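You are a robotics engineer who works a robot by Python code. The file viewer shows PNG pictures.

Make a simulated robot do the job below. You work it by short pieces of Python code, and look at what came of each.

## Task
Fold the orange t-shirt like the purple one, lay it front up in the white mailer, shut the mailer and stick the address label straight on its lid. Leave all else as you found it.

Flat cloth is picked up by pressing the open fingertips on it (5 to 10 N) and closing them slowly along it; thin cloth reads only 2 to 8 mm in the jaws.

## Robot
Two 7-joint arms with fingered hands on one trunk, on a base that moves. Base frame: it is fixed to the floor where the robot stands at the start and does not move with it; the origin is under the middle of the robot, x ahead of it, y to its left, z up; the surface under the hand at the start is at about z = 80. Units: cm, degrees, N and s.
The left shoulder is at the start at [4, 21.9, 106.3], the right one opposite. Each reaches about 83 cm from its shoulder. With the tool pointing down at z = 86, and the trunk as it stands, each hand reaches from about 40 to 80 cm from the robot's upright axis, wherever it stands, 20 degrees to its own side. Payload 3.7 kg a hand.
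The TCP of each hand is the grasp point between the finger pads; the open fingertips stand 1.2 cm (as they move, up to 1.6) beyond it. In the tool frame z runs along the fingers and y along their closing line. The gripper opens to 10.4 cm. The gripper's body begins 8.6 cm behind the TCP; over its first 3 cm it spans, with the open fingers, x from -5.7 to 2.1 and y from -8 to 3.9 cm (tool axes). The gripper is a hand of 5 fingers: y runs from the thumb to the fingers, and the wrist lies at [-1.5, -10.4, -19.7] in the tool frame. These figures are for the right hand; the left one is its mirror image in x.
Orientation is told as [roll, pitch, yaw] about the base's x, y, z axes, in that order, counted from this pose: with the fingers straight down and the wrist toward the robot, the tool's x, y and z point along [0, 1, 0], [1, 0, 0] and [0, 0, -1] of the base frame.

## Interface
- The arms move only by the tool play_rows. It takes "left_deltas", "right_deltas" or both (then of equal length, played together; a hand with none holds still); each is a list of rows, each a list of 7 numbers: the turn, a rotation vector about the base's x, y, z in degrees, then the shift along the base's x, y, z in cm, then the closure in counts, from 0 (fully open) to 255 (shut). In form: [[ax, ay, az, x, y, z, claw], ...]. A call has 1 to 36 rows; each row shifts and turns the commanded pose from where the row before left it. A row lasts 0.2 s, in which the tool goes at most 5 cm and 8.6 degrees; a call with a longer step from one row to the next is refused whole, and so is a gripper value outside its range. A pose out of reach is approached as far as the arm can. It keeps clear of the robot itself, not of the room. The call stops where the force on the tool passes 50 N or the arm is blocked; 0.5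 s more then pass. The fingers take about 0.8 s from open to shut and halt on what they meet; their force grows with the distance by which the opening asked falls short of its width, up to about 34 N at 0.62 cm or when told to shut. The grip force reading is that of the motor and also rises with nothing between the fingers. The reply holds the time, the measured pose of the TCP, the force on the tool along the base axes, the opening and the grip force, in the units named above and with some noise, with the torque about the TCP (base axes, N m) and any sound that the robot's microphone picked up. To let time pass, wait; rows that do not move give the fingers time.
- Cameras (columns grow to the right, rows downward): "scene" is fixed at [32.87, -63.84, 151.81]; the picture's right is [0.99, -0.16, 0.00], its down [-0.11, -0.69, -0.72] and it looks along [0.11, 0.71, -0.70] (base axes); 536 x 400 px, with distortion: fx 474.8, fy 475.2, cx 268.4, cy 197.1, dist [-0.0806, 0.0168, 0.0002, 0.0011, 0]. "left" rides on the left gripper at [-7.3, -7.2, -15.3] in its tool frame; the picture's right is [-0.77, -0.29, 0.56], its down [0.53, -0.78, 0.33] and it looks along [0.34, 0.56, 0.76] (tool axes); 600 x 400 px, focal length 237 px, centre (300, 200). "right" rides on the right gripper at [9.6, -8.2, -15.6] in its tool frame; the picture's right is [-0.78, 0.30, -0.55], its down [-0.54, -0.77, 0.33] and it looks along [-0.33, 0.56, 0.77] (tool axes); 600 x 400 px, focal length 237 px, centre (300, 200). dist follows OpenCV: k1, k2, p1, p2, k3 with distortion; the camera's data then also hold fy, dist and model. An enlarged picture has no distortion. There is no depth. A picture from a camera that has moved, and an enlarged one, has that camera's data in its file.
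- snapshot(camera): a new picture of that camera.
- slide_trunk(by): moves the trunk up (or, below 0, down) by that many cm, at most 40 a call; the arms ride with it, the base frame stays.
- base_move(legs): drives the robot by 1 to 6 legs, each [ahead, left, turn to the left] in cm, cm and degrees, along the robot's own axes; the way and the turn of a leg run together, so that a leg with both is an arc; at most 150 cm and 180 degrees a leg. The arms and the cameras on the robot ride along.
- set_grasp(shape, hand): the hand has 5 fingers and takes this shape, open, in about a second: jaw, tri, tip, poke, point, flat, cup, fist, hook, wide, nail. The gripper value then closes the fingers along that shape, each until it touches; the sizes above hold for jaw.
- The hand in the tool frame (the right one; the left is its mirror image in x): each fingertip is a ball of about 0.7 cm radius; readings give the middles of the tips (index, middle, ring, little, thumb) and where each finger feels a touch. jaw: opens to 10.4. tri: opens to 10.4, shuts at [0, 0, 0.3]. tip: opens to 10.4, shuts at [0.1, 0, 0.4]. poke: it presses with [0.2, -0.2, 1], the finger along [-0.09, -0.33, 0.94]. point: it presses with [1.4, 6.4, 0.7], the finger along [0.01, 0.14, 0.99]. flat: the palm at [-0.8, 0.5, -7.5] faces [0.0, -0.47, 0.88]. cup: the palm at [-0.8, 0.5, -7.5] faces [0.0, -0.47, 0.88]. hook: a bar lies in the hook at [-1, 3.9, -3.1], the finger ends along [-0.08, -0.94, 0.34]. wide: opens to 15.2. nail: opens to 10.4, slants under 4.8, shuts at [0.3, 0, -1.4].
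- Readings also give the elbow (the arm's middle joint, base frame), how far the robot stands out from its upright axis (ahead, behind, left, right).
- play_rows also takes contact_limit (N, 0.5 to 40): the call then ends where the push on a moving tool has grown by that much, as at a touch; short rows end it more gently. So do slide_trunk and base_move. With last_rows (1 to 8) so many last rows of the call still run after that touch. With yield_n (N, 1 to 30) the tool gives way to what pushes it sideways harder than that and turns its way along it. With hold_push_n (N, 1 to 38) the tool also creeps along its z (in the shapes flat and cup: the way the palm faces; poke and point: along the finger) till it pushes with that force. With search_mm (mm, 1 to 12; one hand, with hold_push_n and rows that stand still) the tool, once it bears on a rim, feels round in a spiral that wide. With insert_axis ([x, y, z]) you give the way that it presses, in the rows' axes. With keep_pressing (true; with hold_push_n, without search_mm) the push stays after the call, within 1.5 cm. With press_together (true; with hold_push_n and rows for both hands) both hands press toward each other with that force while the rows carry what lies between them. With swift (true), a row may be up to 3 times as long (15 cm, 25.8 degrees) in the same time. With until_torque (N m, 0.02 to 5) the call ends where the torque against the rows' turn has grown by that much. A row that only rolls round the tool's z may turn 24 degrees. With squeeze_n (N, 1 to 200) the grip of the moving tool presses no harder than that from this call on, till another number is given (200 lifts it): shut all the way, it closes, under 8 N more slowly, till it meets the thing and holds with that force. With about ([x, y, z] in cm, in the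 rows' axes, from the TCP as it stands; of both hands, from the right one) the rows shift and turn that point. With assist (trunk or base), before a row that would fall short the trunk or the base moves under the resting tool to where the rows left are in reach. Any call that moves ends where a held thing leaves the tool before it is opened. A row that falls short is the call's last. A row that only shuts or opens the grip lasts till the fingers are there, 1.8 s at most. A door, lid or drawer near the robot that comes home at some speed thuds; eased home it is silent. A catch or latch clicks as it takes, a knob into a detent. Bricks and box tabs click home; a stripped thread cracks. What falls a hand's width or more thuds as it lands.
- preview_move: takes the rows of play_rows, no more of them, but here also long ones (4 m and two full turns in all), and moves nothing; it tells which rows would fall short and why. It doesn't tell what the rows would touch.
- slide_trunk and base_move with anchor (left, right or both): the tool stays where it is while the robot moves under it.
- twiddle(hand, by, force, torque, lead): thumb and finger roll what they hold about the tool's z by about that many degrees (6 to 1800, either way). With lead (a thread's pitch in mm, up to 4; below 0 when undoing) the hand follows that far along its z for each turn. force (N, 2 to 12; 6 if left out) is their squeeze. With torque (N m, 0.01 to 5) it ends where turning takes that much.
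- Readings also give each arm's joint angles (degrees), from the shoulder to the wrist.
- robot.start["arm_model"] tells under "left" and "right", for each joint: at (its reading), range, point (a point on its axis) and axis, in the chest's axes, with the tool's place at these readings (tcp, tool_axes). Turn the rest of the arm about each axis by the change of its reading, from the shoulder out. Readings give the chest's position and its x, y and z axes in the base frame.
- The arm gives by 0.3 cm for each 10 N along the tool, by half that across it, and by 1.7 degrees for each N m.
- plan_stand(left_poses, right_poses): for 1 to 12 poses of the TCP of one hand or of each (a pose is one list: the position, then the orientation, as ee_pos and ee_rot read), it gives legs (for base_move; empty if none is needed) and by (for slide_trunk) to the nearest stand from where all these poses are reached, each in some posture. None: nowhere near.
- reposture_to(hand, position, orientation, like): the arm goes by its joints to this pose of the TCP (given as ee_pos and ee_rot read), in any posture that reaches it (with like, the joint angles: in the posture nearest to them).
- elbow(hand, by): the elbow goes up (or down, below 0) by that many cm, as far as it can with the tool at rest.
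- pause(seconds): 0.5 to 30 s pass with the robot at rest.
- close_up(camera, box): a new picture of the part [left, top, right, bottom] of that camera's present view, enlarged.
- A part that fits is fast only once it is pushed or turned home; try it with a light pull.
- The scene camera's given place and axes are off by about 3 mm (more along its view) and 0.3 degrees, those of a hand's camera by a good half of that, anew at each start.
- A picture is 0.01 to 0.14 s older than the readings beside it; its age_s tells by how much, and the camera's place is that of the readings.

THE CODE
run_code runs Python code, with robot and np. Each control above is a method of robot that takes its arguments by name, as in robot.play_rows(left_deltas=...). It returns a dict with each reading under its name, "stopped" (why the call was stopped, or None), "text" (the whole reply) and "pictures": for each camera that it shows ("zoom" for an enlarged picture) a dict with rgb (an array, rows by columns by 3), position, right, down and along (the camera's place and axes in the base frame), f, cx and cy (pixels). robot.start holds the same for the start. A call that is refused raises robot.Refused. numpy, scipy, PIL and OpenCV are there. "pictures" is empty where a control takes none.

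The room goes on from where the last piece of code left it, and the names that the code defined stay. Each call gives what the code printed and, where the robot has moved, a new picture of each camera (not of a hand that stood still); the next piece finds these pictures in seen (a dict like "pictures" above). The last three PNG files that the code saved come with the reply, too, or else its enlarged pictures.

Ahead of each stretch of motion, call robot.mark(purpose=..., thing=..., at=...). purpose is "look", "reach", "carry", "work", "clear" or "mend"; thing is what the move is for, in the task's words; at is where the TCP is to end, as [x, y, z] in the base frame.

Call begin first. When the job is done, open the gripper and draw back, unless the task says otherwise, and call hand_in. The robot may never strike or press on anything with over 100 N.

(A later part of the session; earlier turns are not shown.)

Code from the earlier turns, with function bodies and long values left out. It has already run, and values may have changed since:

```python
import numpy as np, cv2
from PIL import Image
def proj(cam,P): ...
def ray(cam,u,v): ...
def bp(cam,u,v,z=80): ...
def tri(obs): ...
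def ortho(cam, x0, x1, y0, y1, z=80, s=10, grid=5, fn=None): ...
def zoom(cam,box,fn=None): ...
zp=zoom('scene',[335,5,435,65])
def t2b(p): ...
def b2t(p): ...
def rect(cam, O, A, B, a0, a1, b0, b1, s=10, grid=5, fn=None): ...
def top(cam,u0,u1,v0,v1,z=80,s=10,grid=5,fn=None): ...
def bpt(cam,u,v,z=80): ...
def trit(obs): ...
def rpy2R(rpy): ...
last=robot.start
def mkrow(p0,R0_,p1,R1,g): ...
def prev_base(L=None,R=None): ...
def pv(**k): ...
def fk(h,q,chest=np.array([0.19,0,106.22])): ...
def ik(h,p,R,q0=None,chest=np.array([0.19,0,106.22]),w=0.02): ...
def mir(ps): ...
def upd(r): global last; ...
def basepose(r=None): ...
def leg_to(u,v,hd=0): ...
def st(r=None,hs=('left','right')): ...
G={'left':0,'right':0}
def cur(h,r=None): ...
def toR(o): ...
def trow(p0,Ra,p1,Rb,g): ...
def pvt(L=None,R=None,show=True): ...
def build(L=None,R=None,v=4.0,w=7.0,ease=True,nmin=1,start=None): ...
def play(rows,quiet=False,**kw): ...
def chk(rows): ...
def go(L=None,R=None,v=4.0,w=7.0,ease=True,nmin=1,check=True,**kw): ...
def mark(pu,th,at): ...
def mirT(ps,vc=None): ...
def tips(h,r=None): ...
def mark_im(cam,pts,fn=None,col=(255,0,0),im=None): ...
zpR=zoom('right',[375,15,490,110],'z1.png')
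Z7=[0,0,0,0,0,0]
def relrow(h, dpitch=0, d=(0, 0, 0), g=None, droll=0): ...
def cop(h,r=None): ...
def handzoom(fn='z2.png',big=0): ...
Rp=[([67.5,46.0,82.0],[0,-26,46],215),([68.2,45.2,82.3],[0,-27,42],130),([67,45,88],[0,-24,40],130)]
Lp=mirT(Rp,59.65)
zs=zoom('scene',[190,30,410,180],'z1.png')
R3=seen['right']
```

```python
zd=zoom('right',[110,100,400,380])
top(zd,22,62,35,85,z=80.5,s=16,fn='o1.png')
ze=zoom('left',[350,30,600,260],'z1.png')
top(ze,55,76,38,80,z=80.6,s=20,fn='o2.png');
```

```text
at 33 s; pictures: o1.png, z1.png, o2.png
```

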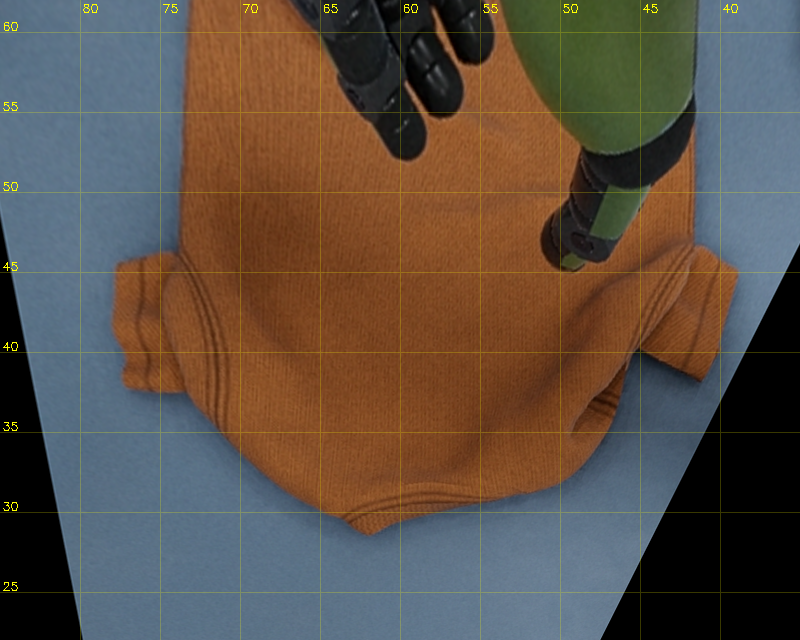

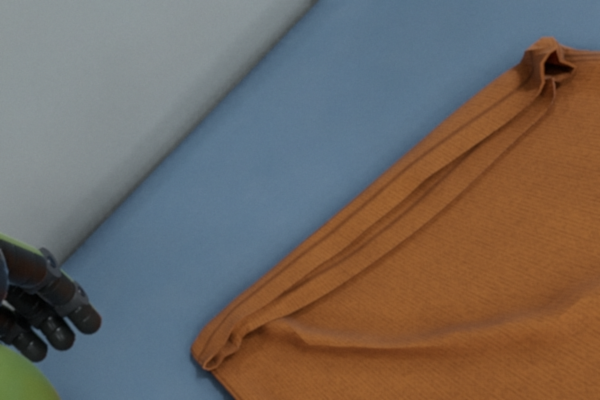

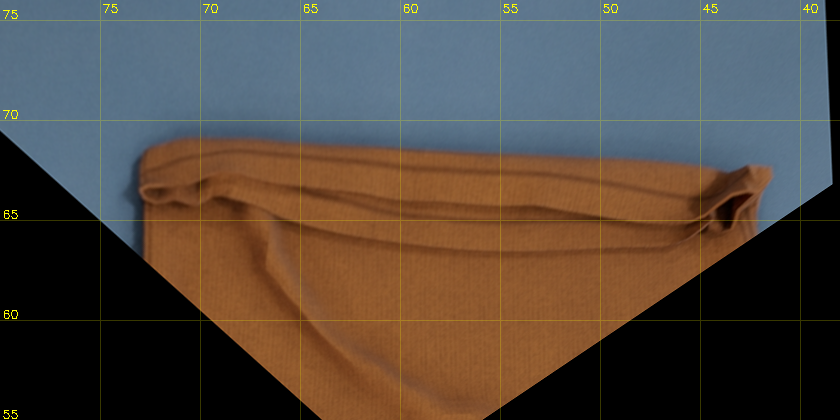

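```python
mark('mend','orange t-shirt, smooth the turned hem',[61.5,46.3,81.3])
r=upd(robot.base_move(legs=[leg_to(-1.3,57.6,0)]));st()
r=go(L=[([64.5,72,89],[0,-3,-5],200),([63.0,69.0,83],[0,-1,0],225)],R=[([54,48,93],[0,-1,20],200),([61.0,46.3,83],[0,-1,0],225)])
print(tips('left'),tips('right'))
def hz(fn='z2.png',big=20,zs=80.4):
    out=[];cams=[]
    for h,box in(('left',[215-big,160-big,375+big,320+big]),('right',[245-big,170-big,405+big,330+big])):
        z=zoom(h,box);t=tips(h);cams.append(z)
        a=mark_im(z,t);a=mark_im(z,np.c_[t[:,:2],np.full(5,zs)],col=(0,255,255),im=a);out.append(a)
    Image.fromarray(np.hstack(out)).save(fn);return cams
_=hz()
```

```text
t 34.5 stopped None base [-1.6 58.  -0.4] chest z 106.26
left pos [65.79 76.53 94.88] rpy [  0.   -8.1 -14.1] F [-0.6 -0.1 -0.6] w 4.45 gf 0.0 q [ 83  34 -64  74  60 -68  23]
right pos [42.12 54.09 99.36] rpy [-0.2  0.3 50.9] F [-0.3 -1.   0.4] w 4.37 gf 0.0 q [103  38 -80 112  90 -69  26]
t 37.4 stopped None base [-1.6 58.  -0.4] chest z 106.27
left pos [63.04 69.06 83.  ] rpy [-0.2 -1.2 -0.2] F [-0.6  0.2 -0.2] w 1.16 gf 0.1 q [ 75  25 -72  76  45 -73  51]
right pos [61.   46.27 83.  ] rpy [ 0.1 -1.1  0.2] F [ 0.2 -2.2  2.4] w 1.16 gf 0.1 q [ 88  29 -93  82  55 -64  63]
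[[64.33 68.41 82.68]
 [64.3  70.17 82.64]
 [64.38 71.81 82.89]
 [64.72 73.37 84.27]
 [61.68 69.14 82.65]] [[62.3  46.85 82.62]
 [62.28 45.23 82.56]
 [62.37 43.6  82.93]
 [62.61 41.97 84.13]
 [59.55 46.21 82.72]]
at 37 s; pictures: scene, right, left, z2.png
```

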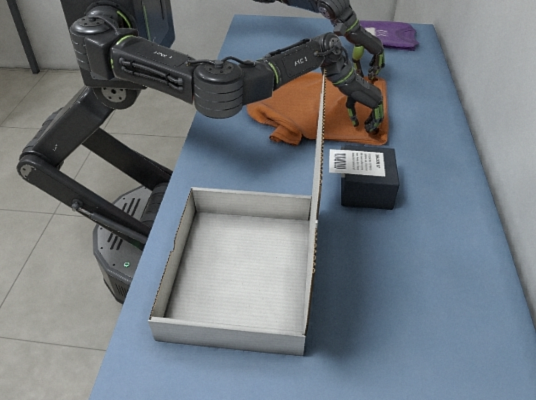

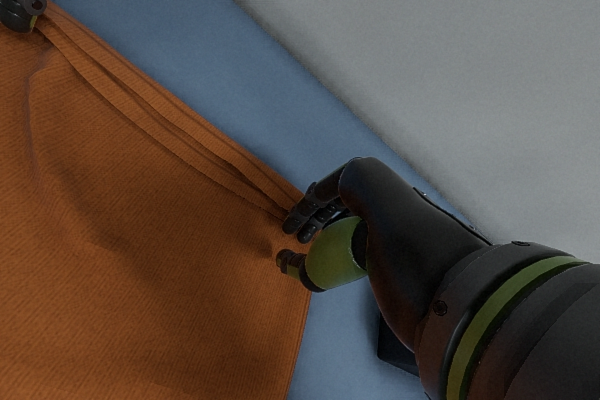

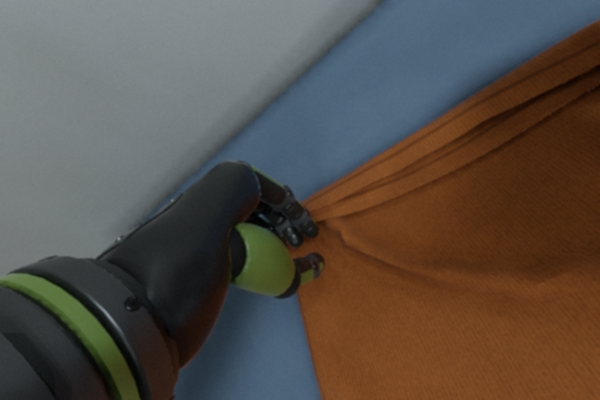

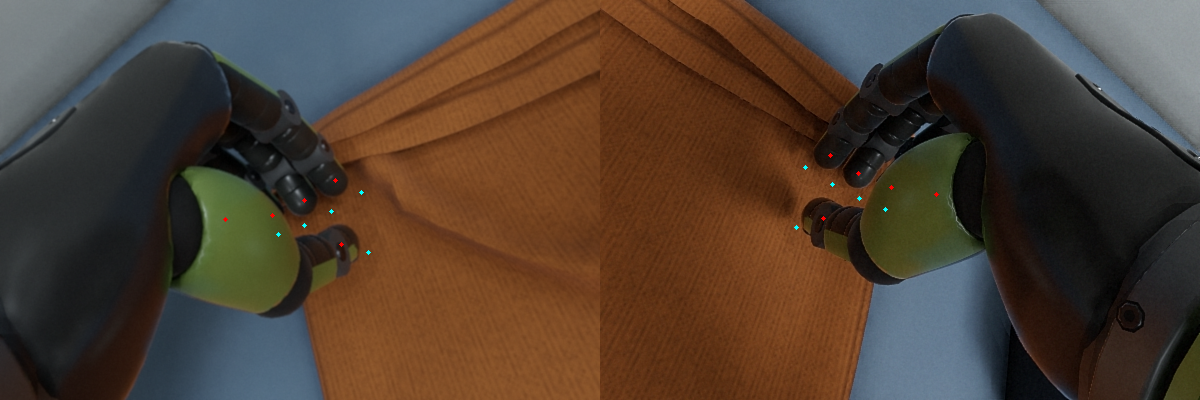

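```python
r=go(L=[([63.2,69.0,81.4],[0,-2.5,0],225)],R=[([61.1,46.3,81.5],[0,-2.5,0],225)],v=1.0,contact_limit=3)
r=play({h+'_deltas':[Z7+[225]]*2 for h in('left','right')},hold_push_n=4.5)
print(cop('left'),cop('right'))
n=11;gs=np.linspace(225,0,n+1)[1:].round()
rows={h+'_deltas':[relrow(h,1.2/n,(4.5/n,0,0),g) for g in gs] for h in('left','right')}
print(chk(rows))
r=play(rows,hold_push_n=4.5)
print(cop('left'),cop('right'));_=hz(big=50)
```

```text
t 38.7 stopped None base [-1.6 58.  -0.4] chest z 106.27
left pos [63.18 68.99 81.42] rpy [ 0.  -2.3  0.2] F [-0.7  0.3  0.1] w 1.23 gf 0.1 q [ 73  25 -72  77  42 -71  53]
right pos [61.03 46.31 81.49] rpy [-0.1 -2.2 -0.2] F [0.  0.2 0.2] w 1.16 gf 0.1 q [ 86  29 -94  83  52 -63  65]
t 39.6 stopped None base [-1.6 58.  -0.4] chest z 106.27
left pos [63.19 69.   81.03] rpy [ 0.  -2.3  0.2] F [-0.2  0.3  0.1] w 1.23 gf 0.1 q [ 73  25 -72  76  42 -70  53]
right pos [61.03 46.29 81.21] rpy [ 0.  -2.3 -0.2] F [-0.2  0.   2.7] w 1.16 gf 0.0 q [ 86  29 -94  83  52 -63  65]
(array([-37.2 ,  20.41]), array([ 0.3, -0.2, -0.1]), array([-2. , -3.7,  1.9])) (array([ 0.59, -2.03]), array([ 0. , -0.1, -2.7]), array([ 5.6,  1.7, -1.9]))
(True, 'every row is in reach')
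t 42.3 stopped None base [-1.6 58.  -0.4] chest z 106.29
left pos [67.6  68.9  80.53] rpy [ 0.4 -0.9  0.1] F [-0.7  0.   2.5] w 9.84 gf 0.0 q [ 75  17 -71  58  45 -65  43]
right pos [65.48 46.32 80.93] rpy [-0.1 -1.2 -0.2] F [-0.6  0.4  3.5] w 9.6 gf 0.0 q [ 85  22 -92  67  56 -59  55]
  > left_touch: [-, [0.72, 6.34, 1.08], -, -, -]
(array([-1.12, -2.29]), array([ 0. , -0.7, -2.5]), array([ 6.5, -2.8,  0. ])) (array([-0.53, -1.2 ]), array([ 0.4, -0.6, -3.5]), array([ 4.8, -1.4,  2. ]))
at 43 s; pictures: scene, right, left, z2.png
```

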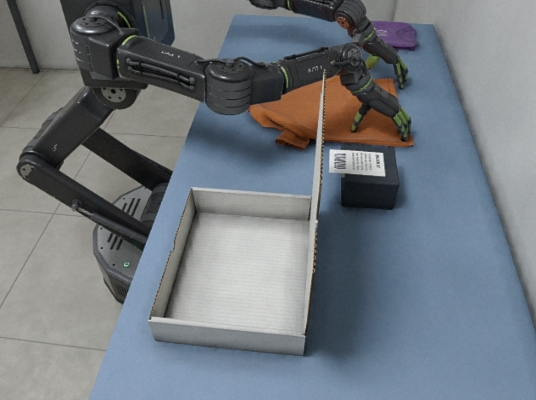

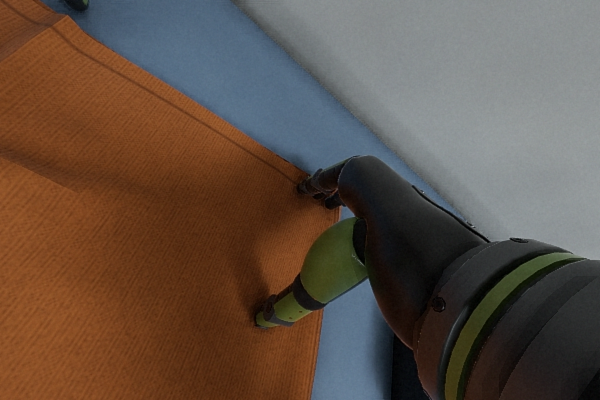

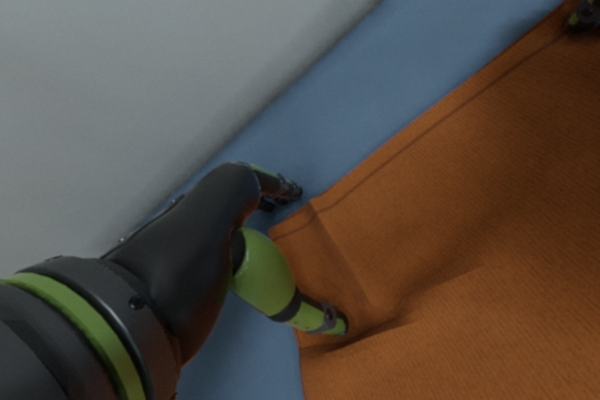

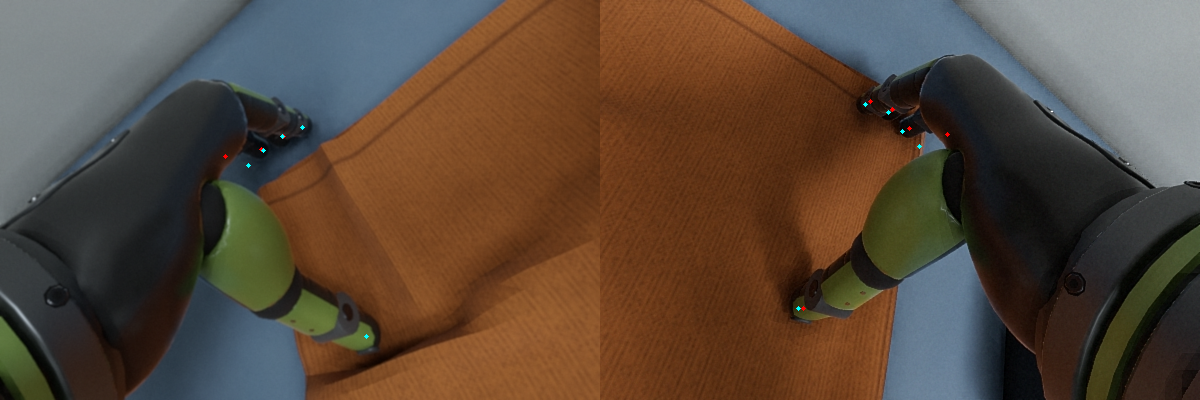

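```python
for n_,a,b in (('collarR',(449,243),(372,358)),('hemR',(424,283),(362,377)),('nearR',(106,250),(210,237)),('nearL',(103,128),(160,42)),('collarL',(433,172),(333,235)),('saucerR',(138,209),(200,135)),('saucerL',(135,146),(192,85))):
    print(n_,trit([(zp,*a),(zpR,*b)]))
a=top(zp,55,90,85,120,z=82.5,s=16);b=top(zpR,55,90,85,120,z=82.5,s=16);c=top(R3,55,90,85,120,z=82.5,s=16)
Image.fromarray(np.hstack([a,b,c])).save('o1.png')
a=top(seen['left'],48,78,38,80,z=80.3,s=14);b=top(seen['right'],48,78,38,80,z=80.3,s=14)
Image.fromarray(np.hstack([a,b])).save('o2.png')
```

```text
collarR (array([82.63, 96.46, 80.49]), array([0.57, 0.57]))
hemR (array([81.05, 94.04, 79.54]), array([0.05, 0.05]))
nearR (array([61.4 , 94.29, 80.52]), array([0.1, 0.1]))
nearL (array([ 61.62, 111.94,  80.84]), array([0.09, 0.09]))
collarL (array([ 83.21, 108.72,  80.19]), array([0.03, 0.03]))
saucerR (array([ 63.72, 104.02,  79.93]), array([0.99, 0.99]))
saucerL (array([ 63.61, 108.79,  81.12]), array([0.13, 0.13]))
at 43 s; pictures: o1.png, o2.png
```

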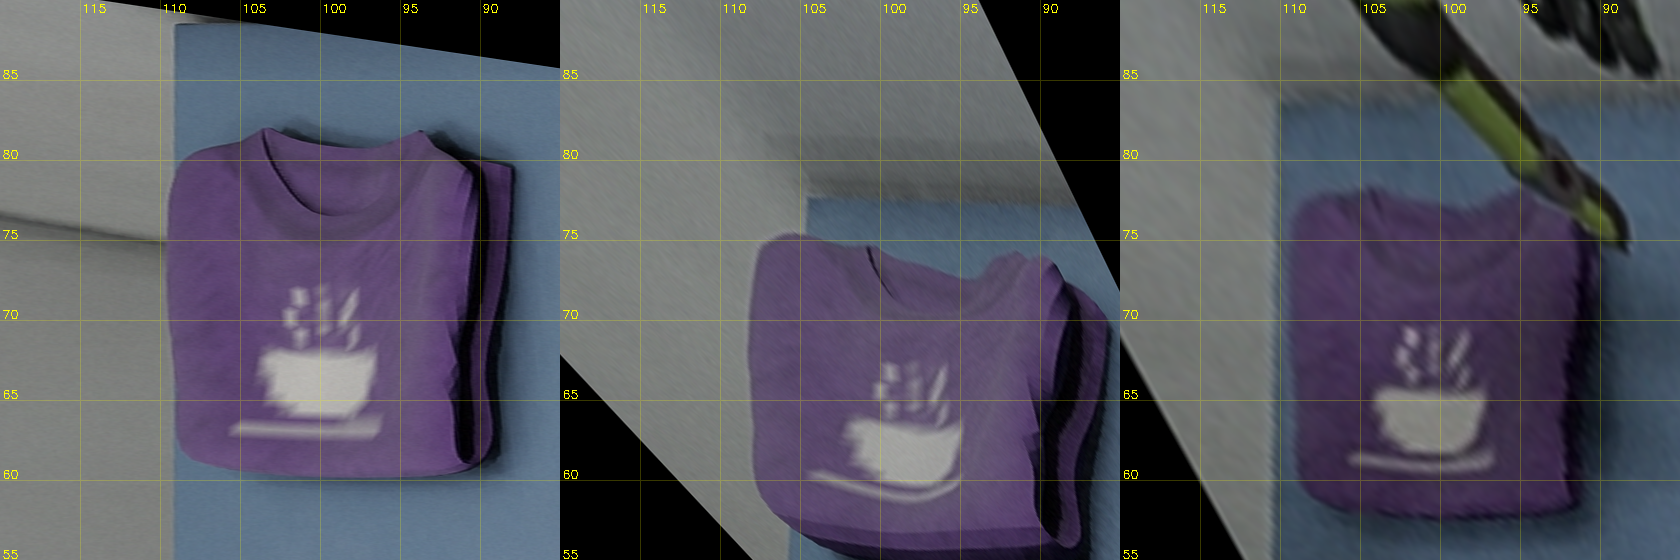

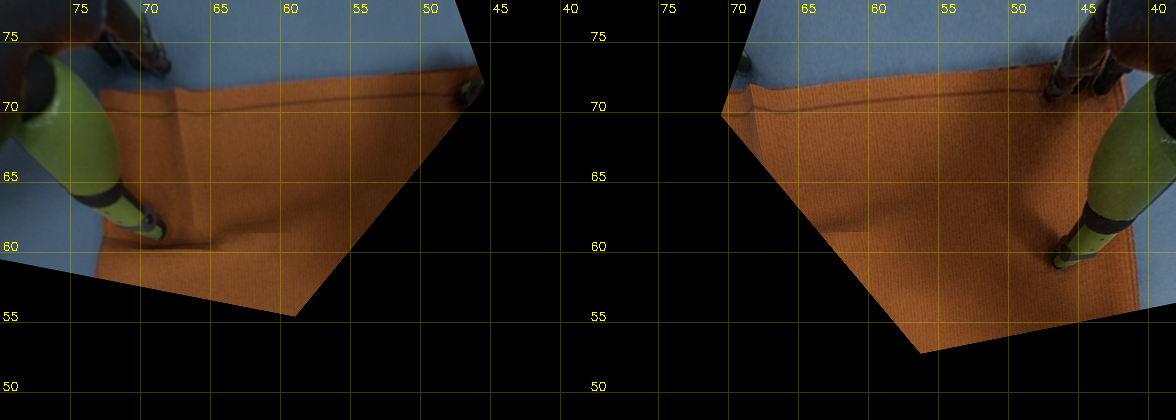

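```python
mark('reach','orange t-shirt left sleeve and hem corner',[40,76.5,81])
Lp=[([67.6,69,84],[0,-1,0],0),([68.5,70.5,86],[0,-1,0],90),([69.5,71.2,85],[0,-1,0],160),([70,71.4,83.5],[0,-1,0],172)]
Rp=[([65,46.5,85],[0,-1,3],0),([50,51,91],[0,-1,45],90),([41,66,90],[0,-1,75],150),([40,76,85],[0,-1,85],165)]
r=go(L=Lp,R=Rp)
_=hz(big=50)
zs=zoom('scene',[190,30,410,180],'z1.png')
```

```text
t 47.5 stopped None base [-1.6 58.  -0.4] chest z 106.26
left pos [70.1  71.46 83.43] rpy [-0.2 -1.1  0.1] F [-0.5  0.1  0.4] w 3.36 gf 0.0 q [ 78  16 -69  50  49 -64  35]
right pos [40.02 75.94 84.96] rpy [-0.1 -0.9 84.7] F [-0.4  2.7 -3. ] w 3.57 gf 0.1 q [ 84   3 -86  85  86 -55  -4]
at 48 s; pictures: scene, right, left, z2.png, z1.png
```

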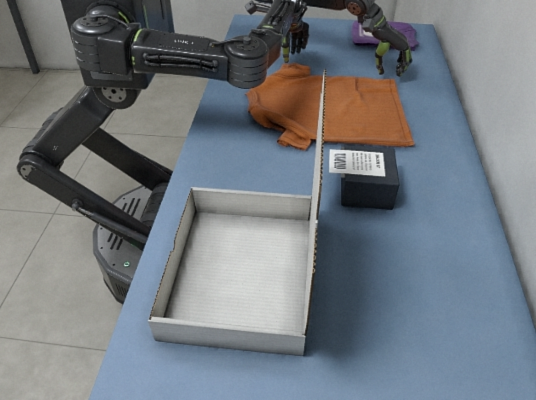

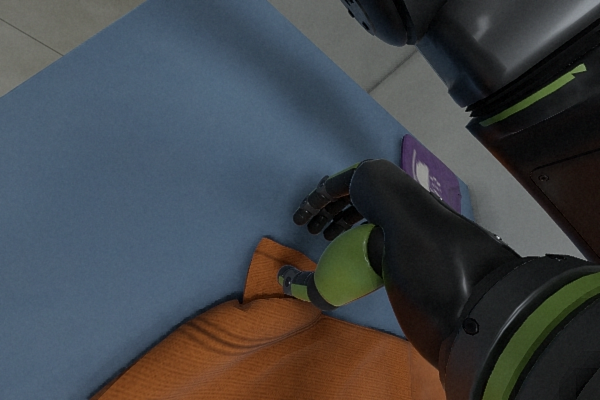

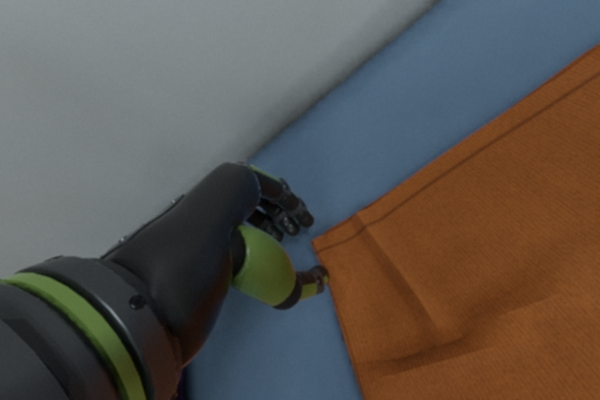

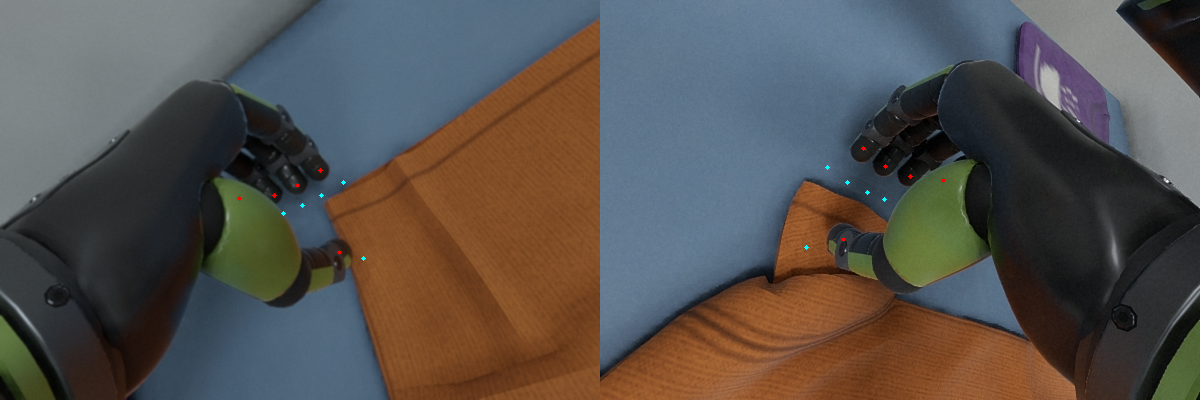

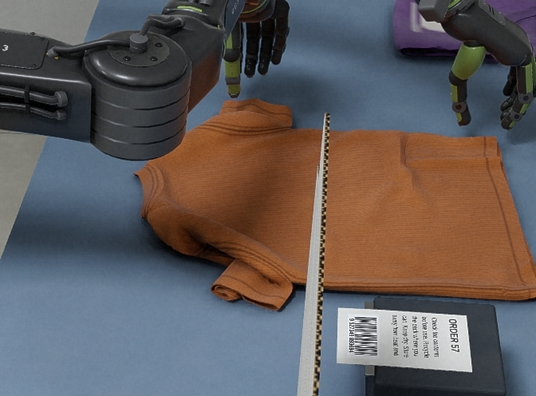

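```python
a=top(zs,22,80,32,84,z=80.3,s=11);b=top(seen['left'],22,80,32,84,z=80.3,s=11);c=top(seen['right'],22,80,32,84,z=80.6,s=11)
Image.fromarray(np.hstack([a,b,c])).save('o1.png')
print(tips('left'),tips('right'))
```

```text
[[72.46 70.84 83.07]
 [72.45 72.61 83.06]
 [72.55 74.17 83.37]
 [72.81 75.76 84.68]
 [67.66 71.41 83.12]] [[39.6  78.59 84.63]
 [41.32 78.29 84.6 ]
 [43.01 78.26 84.98]
 [44.51 78.37 86.22]
 [39.81 73.37 84.56]]
at 48 s; pictures: o1.png
```

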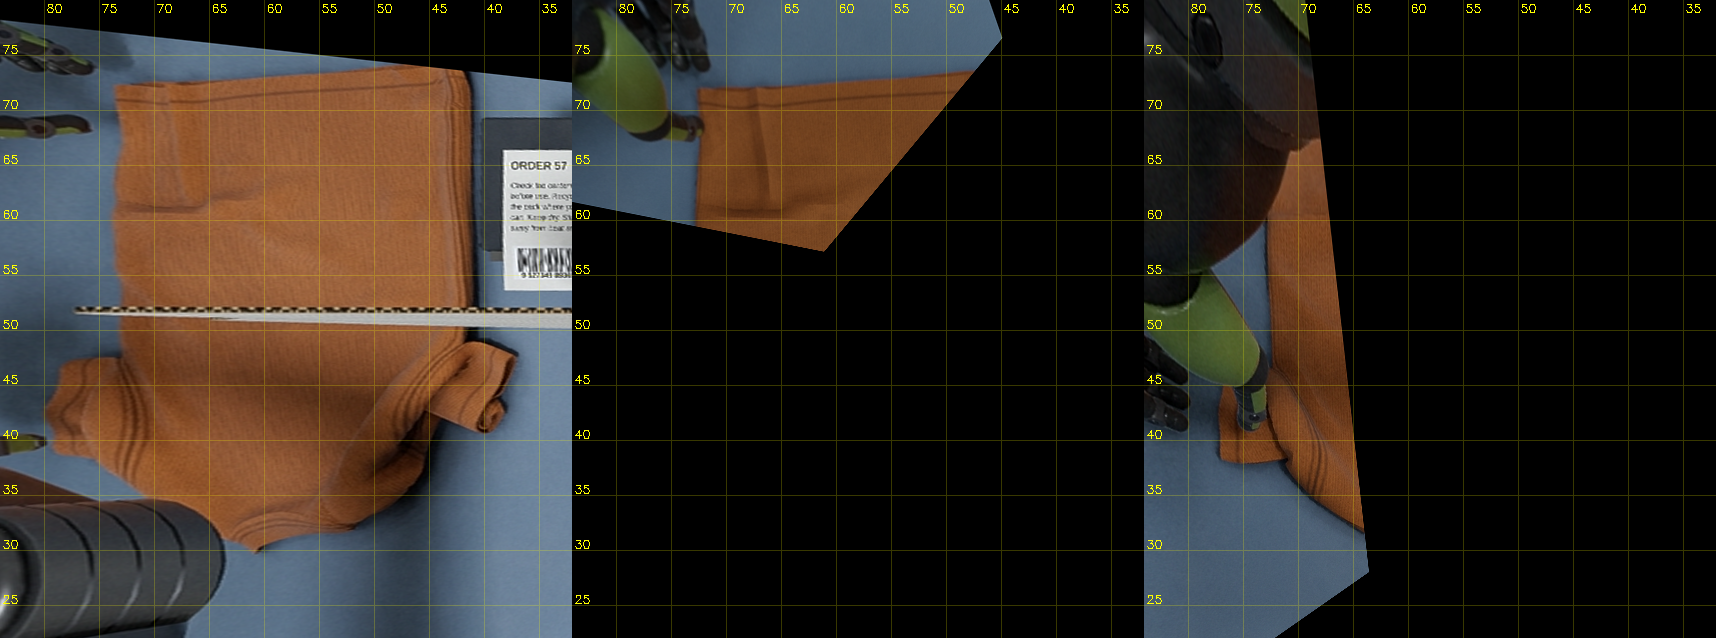

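```python
def pinch(hs,push=6.5,n=8,sq=16,shift=None,pre=3):
    rows={}
    for h in hs:
        g0=G[h];gs=np.linspace(g0,255,n+1)[1:].round()
        d=np.array((shift or {}).get(h,(0,0,0)),float)/n
        rows[h+'_deltas']=[[0,0,0]+list(map(float,t2b(d)))+[float(g)] for g in gs]+[Z7+[255]]
    r=play({h+'_deltas':[Z7+[G[h]]]*pre for h in hs},hold_push_n=push)
    for h in hs: print(h,cop(h))
    r=play(rows,hold_push_n=push,squeeze_n=sq)
    for h in hs: print(h,r[h+'_fingertips'])
    return r
r=go(L=[([69.7,71.2,81.0],[0,-0.5,0],172)],R=[([39.8,75.9,81.3],[0,0,85],165)],v=1.3,contact_limit=4)
r=pinch(['left','right'])
_=hz(big=10)
```

```text
t 49.5 stopped None base [-1.6 58.  -0.4] chest z 106.3
left pos [69.67 71.22 81.01] rpy [-0.3 -0.5  0.1] F [0.3 0.4 0. ] w 3.36 gf 0.0 q [ 76  16 -69  50  48 -62  36]
right pos [39.83 75.86 81.32] rpy [ 0.  -0.3 85.3] F [0.2 0.1 0.3] w 3.57 gf 0.1 q [ 81   2 -89  84  84 -52  -5]
t 50.5 stopped None base [-1.6 58.  -0.4] chest z 106.31
left pos [69.69 71.18 80.85] rpy [-0.3 -0.5  0.1] F [-0.4 -0.1  6.1] w 3.44 gf 0.1 q [ 76  15 -69  49  48 -62  36]
right pos [39.83 75.9  81.16] rpy [-0.1 -0.3 85.2] F [0.2 0.4 8. ] w 3.59 gf 0.1 q [ 81   2 -89  83  84 -52  -6]
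left (array([ 0.47, -2.09]), array([-0.1, -0.3, -6.1]), array([13.1,  2.7, -1. ]))
right (array([ 0.22, -3.58]), array([-0.2,  0.4, -8. ]), array([28.2,  1.5, -3. ]))
t 55.0 stopped None base [-1.6 58.  -0.4] chest z 106.3
left pos [69.74 71.16 80.72] rpy [-0.3 -0.9  0.2] F [0.3 0.9 5.9] w 1.04 gf 16.3 q [ 76  15 -69  49  47 -62  36]
right pos [39.84 75.93 81.04] rpy [-0.  -0.4 85.2] F [-0.3 -0.4  6.6] w 0.55 gf 15.9 q [ 81   2 -89  83  84 -52  -6]
  > right_touch: [[1.01, 0.99, 1.19], -, -, -, -]
left [[-0.56, 1.12, 0.27], [1.04, 1.16, 0.33], [2.73, 0.83, 0.1], [4.29, 1.05, -1.22], [-0.07, -0.43, -0.02]]
right [[0.59, 0.95, 0.45], [-1.1, 0.66, 0.27], [-2.75, 0.49, 0.03], [-4.32, 0.7, -1.26], [0.12, -0.37, 0.1]]
at 55 s; pictures: scene, right, left, z2.png
```

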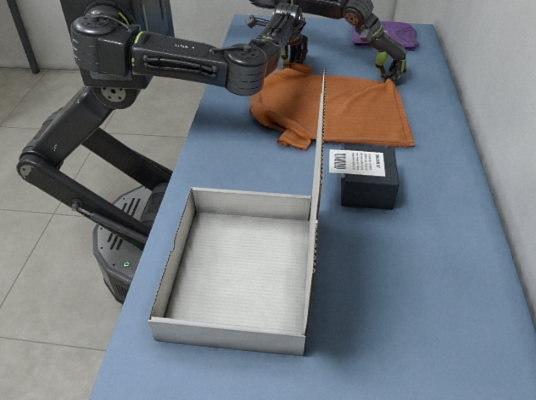

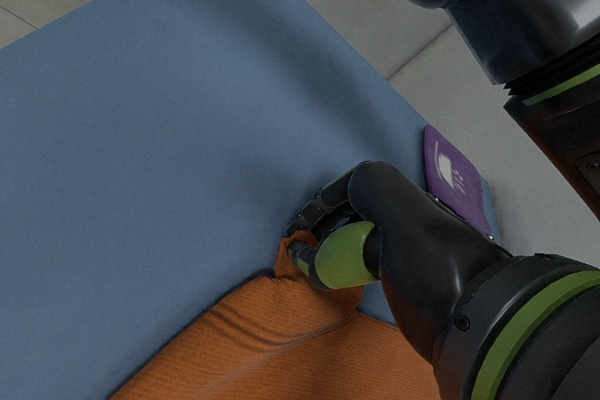

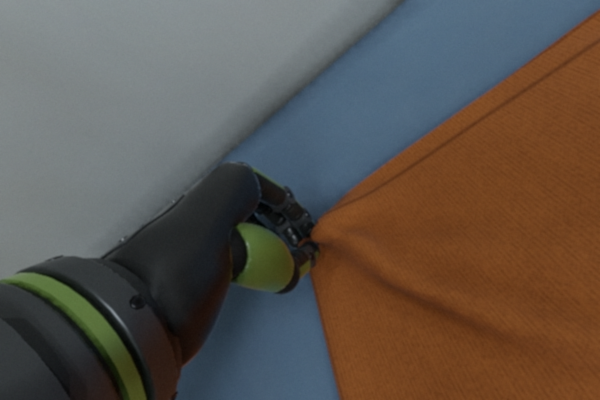

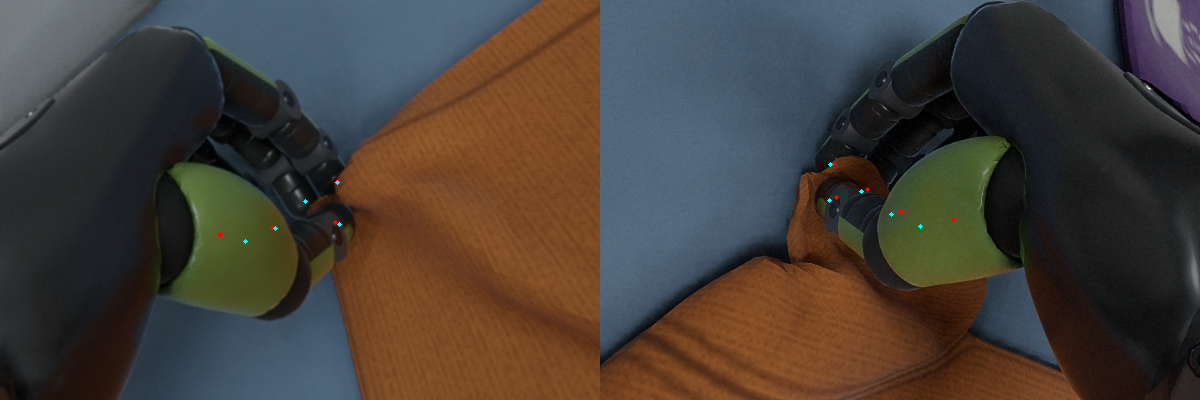

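```python
mark('work','orange t-shirt, fold left side',[41,54,82.5])
Lp=[([69.9,71.6,82.2],[0,-2,0]),([70,72,83.3],[0,-3,0]),([70,70.8,85.3],[0,-5,0])]
Rp=[([39.3,78,83],[0,0,85]),([39,80,85.5],[0,-2,85]),([40,76.5,90.5],[0,-8,84])]
r=go(L=Lp,R=Rp,v=2.2)
zs=zoom('scene',[190,20,410,170],'z1.png')
```

```text
t 57.3 stopped None base [-1.6 58.  -0.4] chest z 106.19
left pos [70.   70.88 84.86] rpy [ 0.4 -4.6 -0.3] F [-0.6  0.4 -0.5] w 1.04 gf 15.6 q [ 79  18 -71  56  47 -63  40]
right pos [40.03 76.47 90.18] rpy [ 0.2 -7.4 84.2] F [ 0.   0.3 -0.4] w 0.47 gf 15.7 q [ 86   5 -81  88  88 -54  -3]
at 57 s; pictures: scene, right, left, z1.png
```

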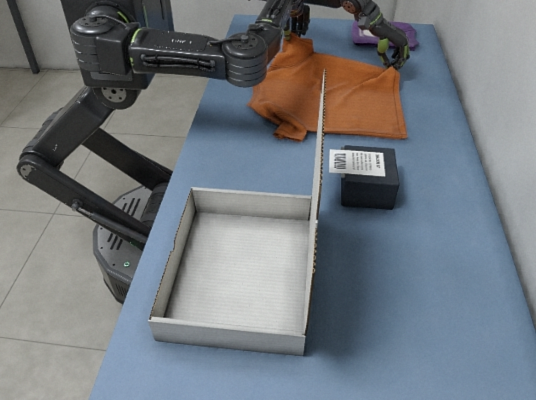

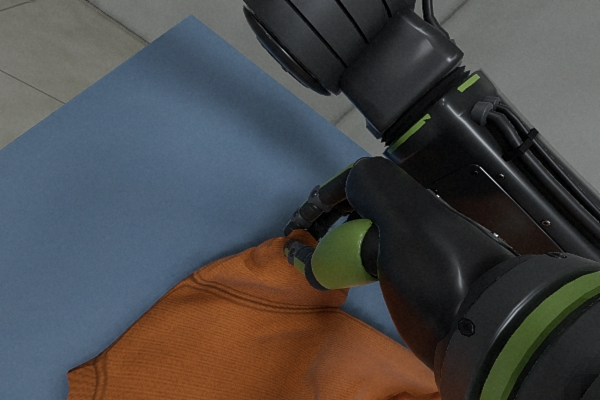

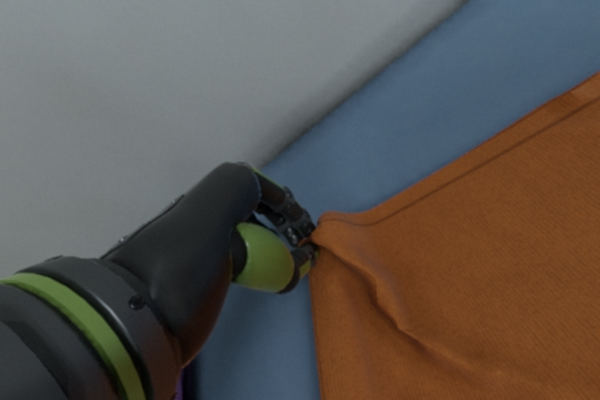

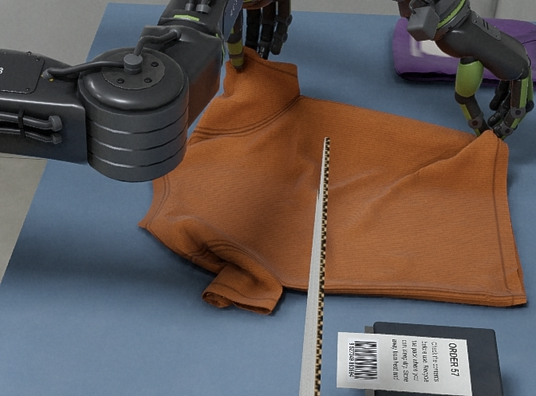

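```python
a=top(zs,22,80,32,84,z=80.3,s=11);b=top(seen['left'],22,80,32,84,z=80.3,s=11);c=top(seen['right'],22,80,32,84,z=80.3,s=11)
Image.fromarray(np.hstack([a,b,c])).save('o1.png')
```

```text
at 57 s; pictures: o1.png
```

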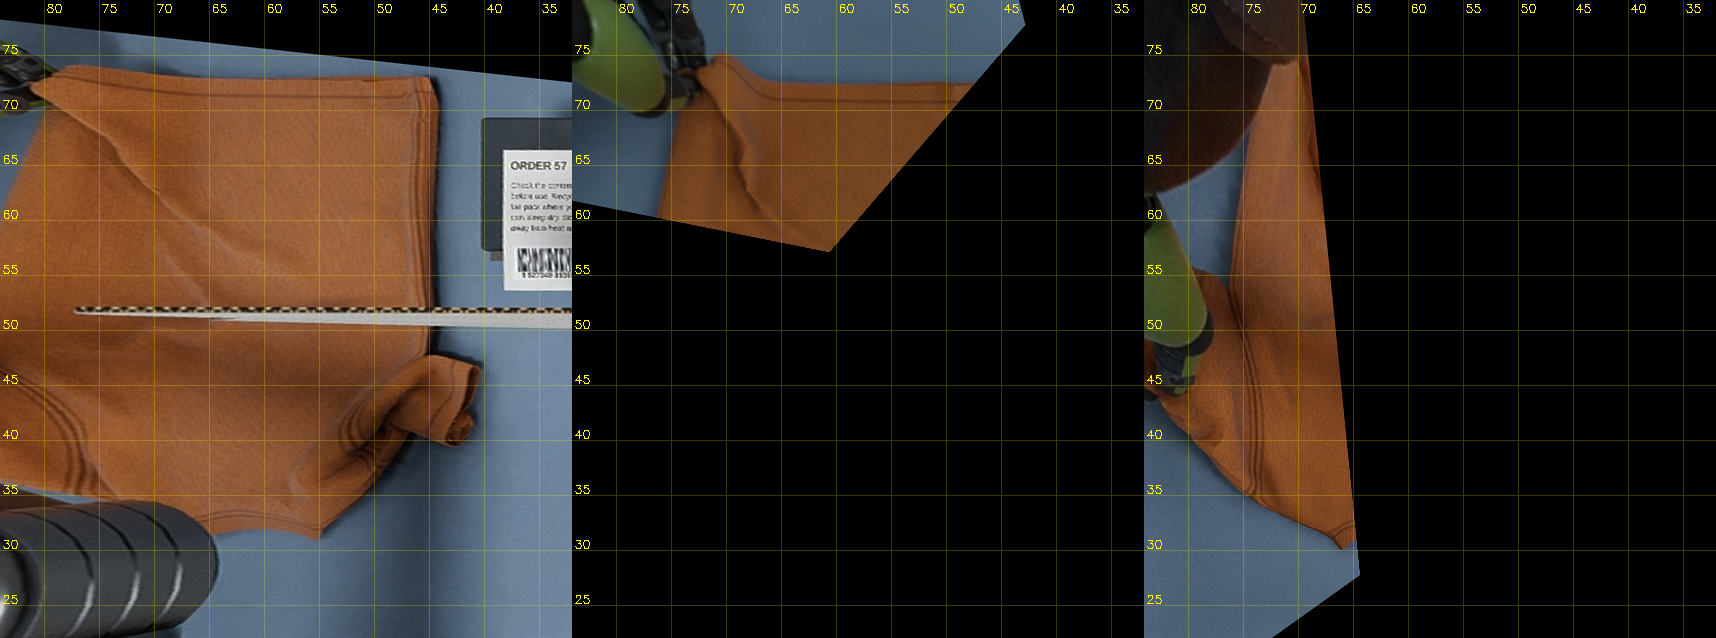

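```python
mark('work','orange t-shirt, fold left side',[40.3,60.5,83.5])
Lp=[([70,69.3,86],[2,-7,0]),([69.9,67.2,85.4],[6,-8,0]),([69.8,65.9,83.8],[10,-8,0]),([69.8,65.4,82.6],[12,-8,0])]
Rp=[([40,71,91.8],[0,-15,84]),([40,65,90],[0,-24,84]),([40.2,61.5,86.2],[0,-32,84]),([40.3,60.5,83.6],[0,-35,84])]
r=go(L=Lp,R=Rp,v=2.4)
zs=zoom('scene',[190,20,410,170],'z1.png')
def tops(u0=22,u1=80,v0=32,v1=84,z=80.6,s=11,cams=None,fn='o1.png'):
    cams=cams or [zs,robot.snapshot(camera='left')['pictures']['left'],robot.snapshot(camera='right')['pictures']['right']]
    Image.fromarray(np.hstack([top(c,u0,u1,v0,v1,z=z,s=s) for c in cams])).save(fn);return cams
_=tops()
```

```text
t 60.4 stopped None base [-1.6 58.  -0.4] chest z 106.34
left pos [69.73 65.33 82.59] rpy [11.9 -7.8  0.1] F [ 0.2 -0.1  0.2] w 1.03 gf 15.6 q [ 79   6 -78  50  34 -67  48]
right pos [40.31 60.52 83.52] rpy [  0.3 -35.2  83.5] F [-0.2  1.1 -0.7] w 0.47 gf 16.1 q [ 53  41 -66 107 109 -34 -48]
at 60 s; pictures: scene, right, left, z1.png, o1.png
```

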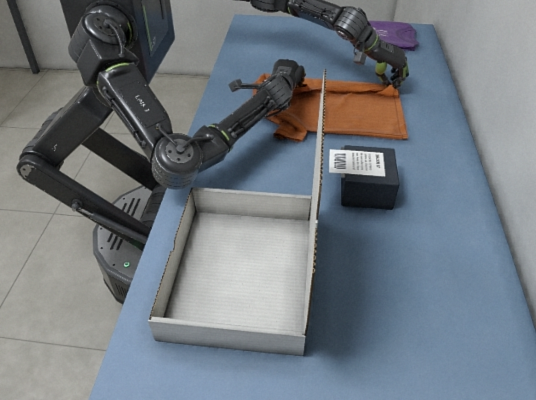

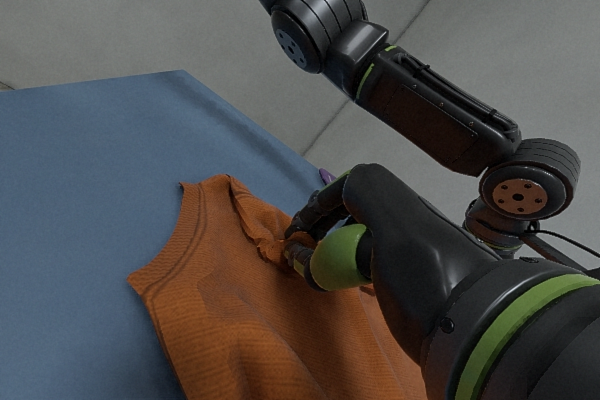

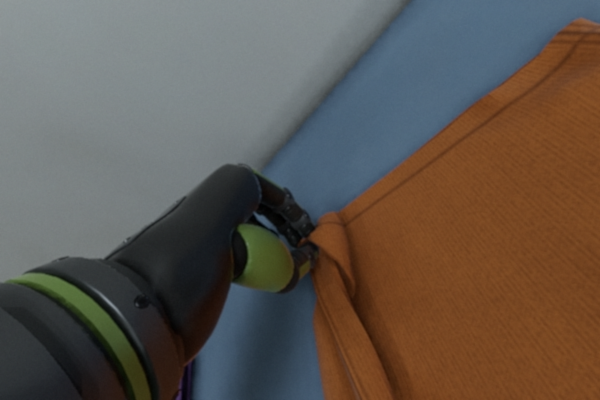

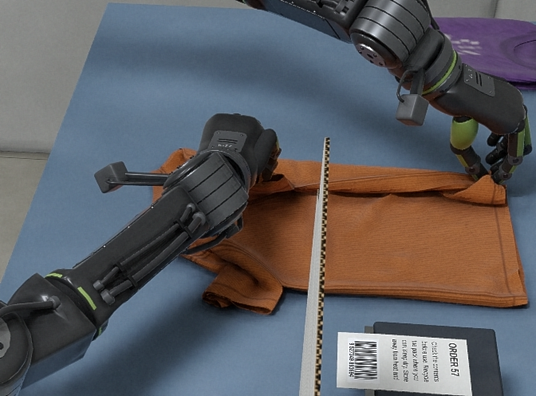

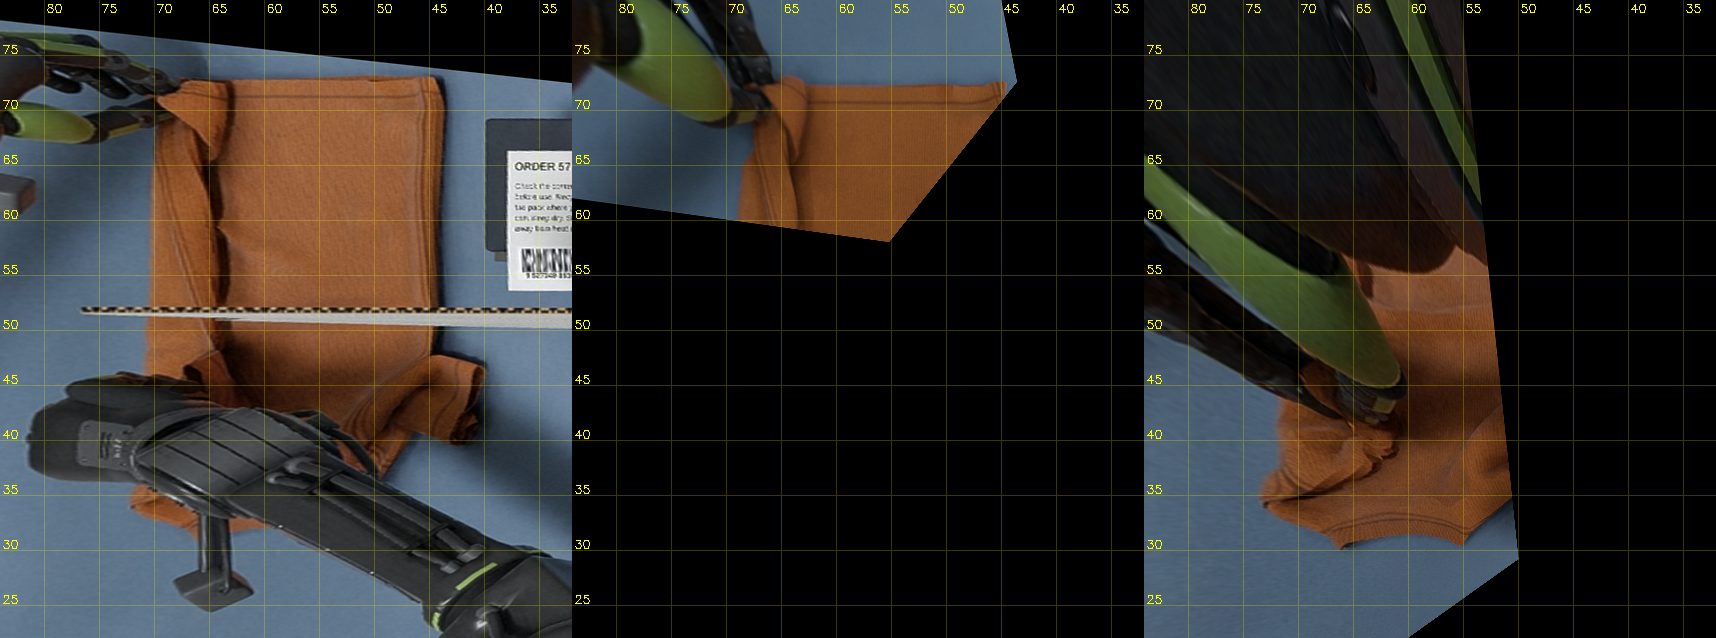

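```python
print(b2t(last['right_elbow']),b2t(last['left_elbow']))
z1=zoom('left',[270,180,450,400],'z1.png');z2=zoom('right',[150,150,400,330],'z2.png')
z3=zoom('scene',[290,60,420,130],'z3.png')
```

```text
[22.78 16.6  91.79] [ 33.68  81.28 100.59]
at 60 s; pictures: z1.png, z2.png, z3.png
```

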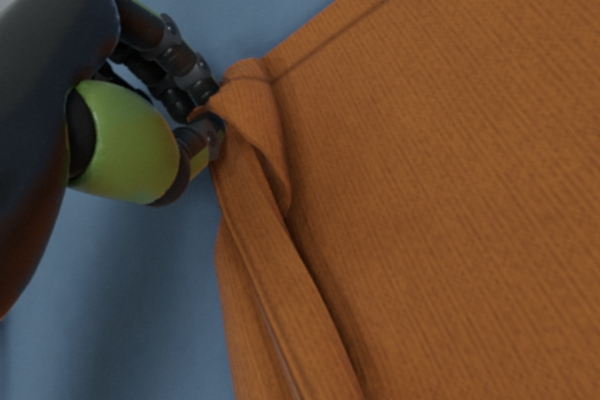

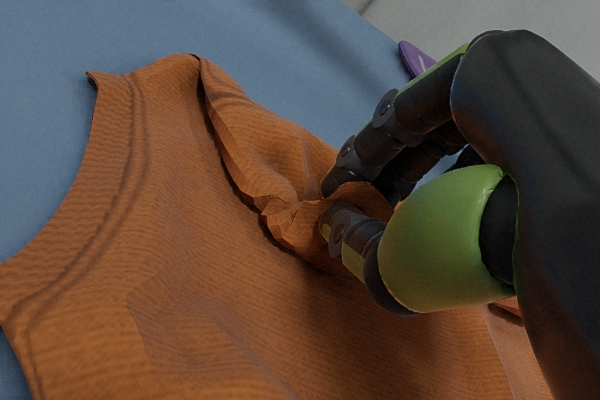

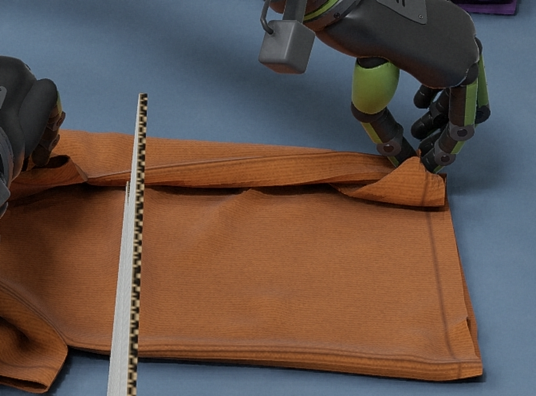

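```python
mark('work','orange t-shirt, straighten left flap',[40,57,83.2])
r=upd(robot.elbow(hand='right',by=9));st();print(b2t(last['right_elbow']))
Lp=[([69.9,68,85.5],[10,-8,0]),([69.9,72.6,85.6],[6,-8,0]),([69.9,69.7,86.9],[12,-10,0]),([69.9,65.8,85.3],[19,-12,0]),([69.9,63.2,82.6],[24,-13,0])]
Rp=[([40.2,61,85.5],[0,-32,84]),([40,61,86.5],[0,-30,84]),([39.8,60,86.5],[0,-30,84]),([39.6,58.3,85.2],[0,-30,84]),([39.5,57,83.2],[0,-30,84])]
r=go(L=Lp,R=Rp,v=2.2);print(b2t(last['right_elbow']))
zs=zoom('scene',[190,20,410,170],'z1.png');_=tops()
```

```text
t 61.7 stopped None base [-1.6 58.  -0.4] chest z 106.29
left pos [69.75 65.35 82.68] rpy [11.9 -7.8  0.1] F [ 0.1  0.3 -0.5] w 1.03 gf 16.3 q [ 79   6 -78  51  34 -67  48]
right pos [40.31 60.49 83.6 ] rpy [ -0.1 -35.1  83.9] F [-0.1  1.3 -0.8] w 0.46 gf 16.0 q [ 76  44 -96 107 144 -19 -74]
[ 25.75  15.45 100.31]
t 64.8 stopped None base [-1.6 58.  -0.4] chest z 106.25
left pos [69.95 63.19 82.44] rpy [ 23.9 -13.3  -0.2] F [-0.1  0.3  0.4] w 1.03 gf 16.1 q [ 79  -2 -84  44  23 -71  52]
right pos [39.45 57.   83.13] rpy [  0.2 -30.2  83.8] F [ 0.2  1.3 -0.5] w 0.46 gf 16.2 q [  81   48 -100  110  140  -21  -68]
[ 24.43  13.52 102.49]
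at 65 s; pictures: scene, right, left, z1.png, o1.png
```

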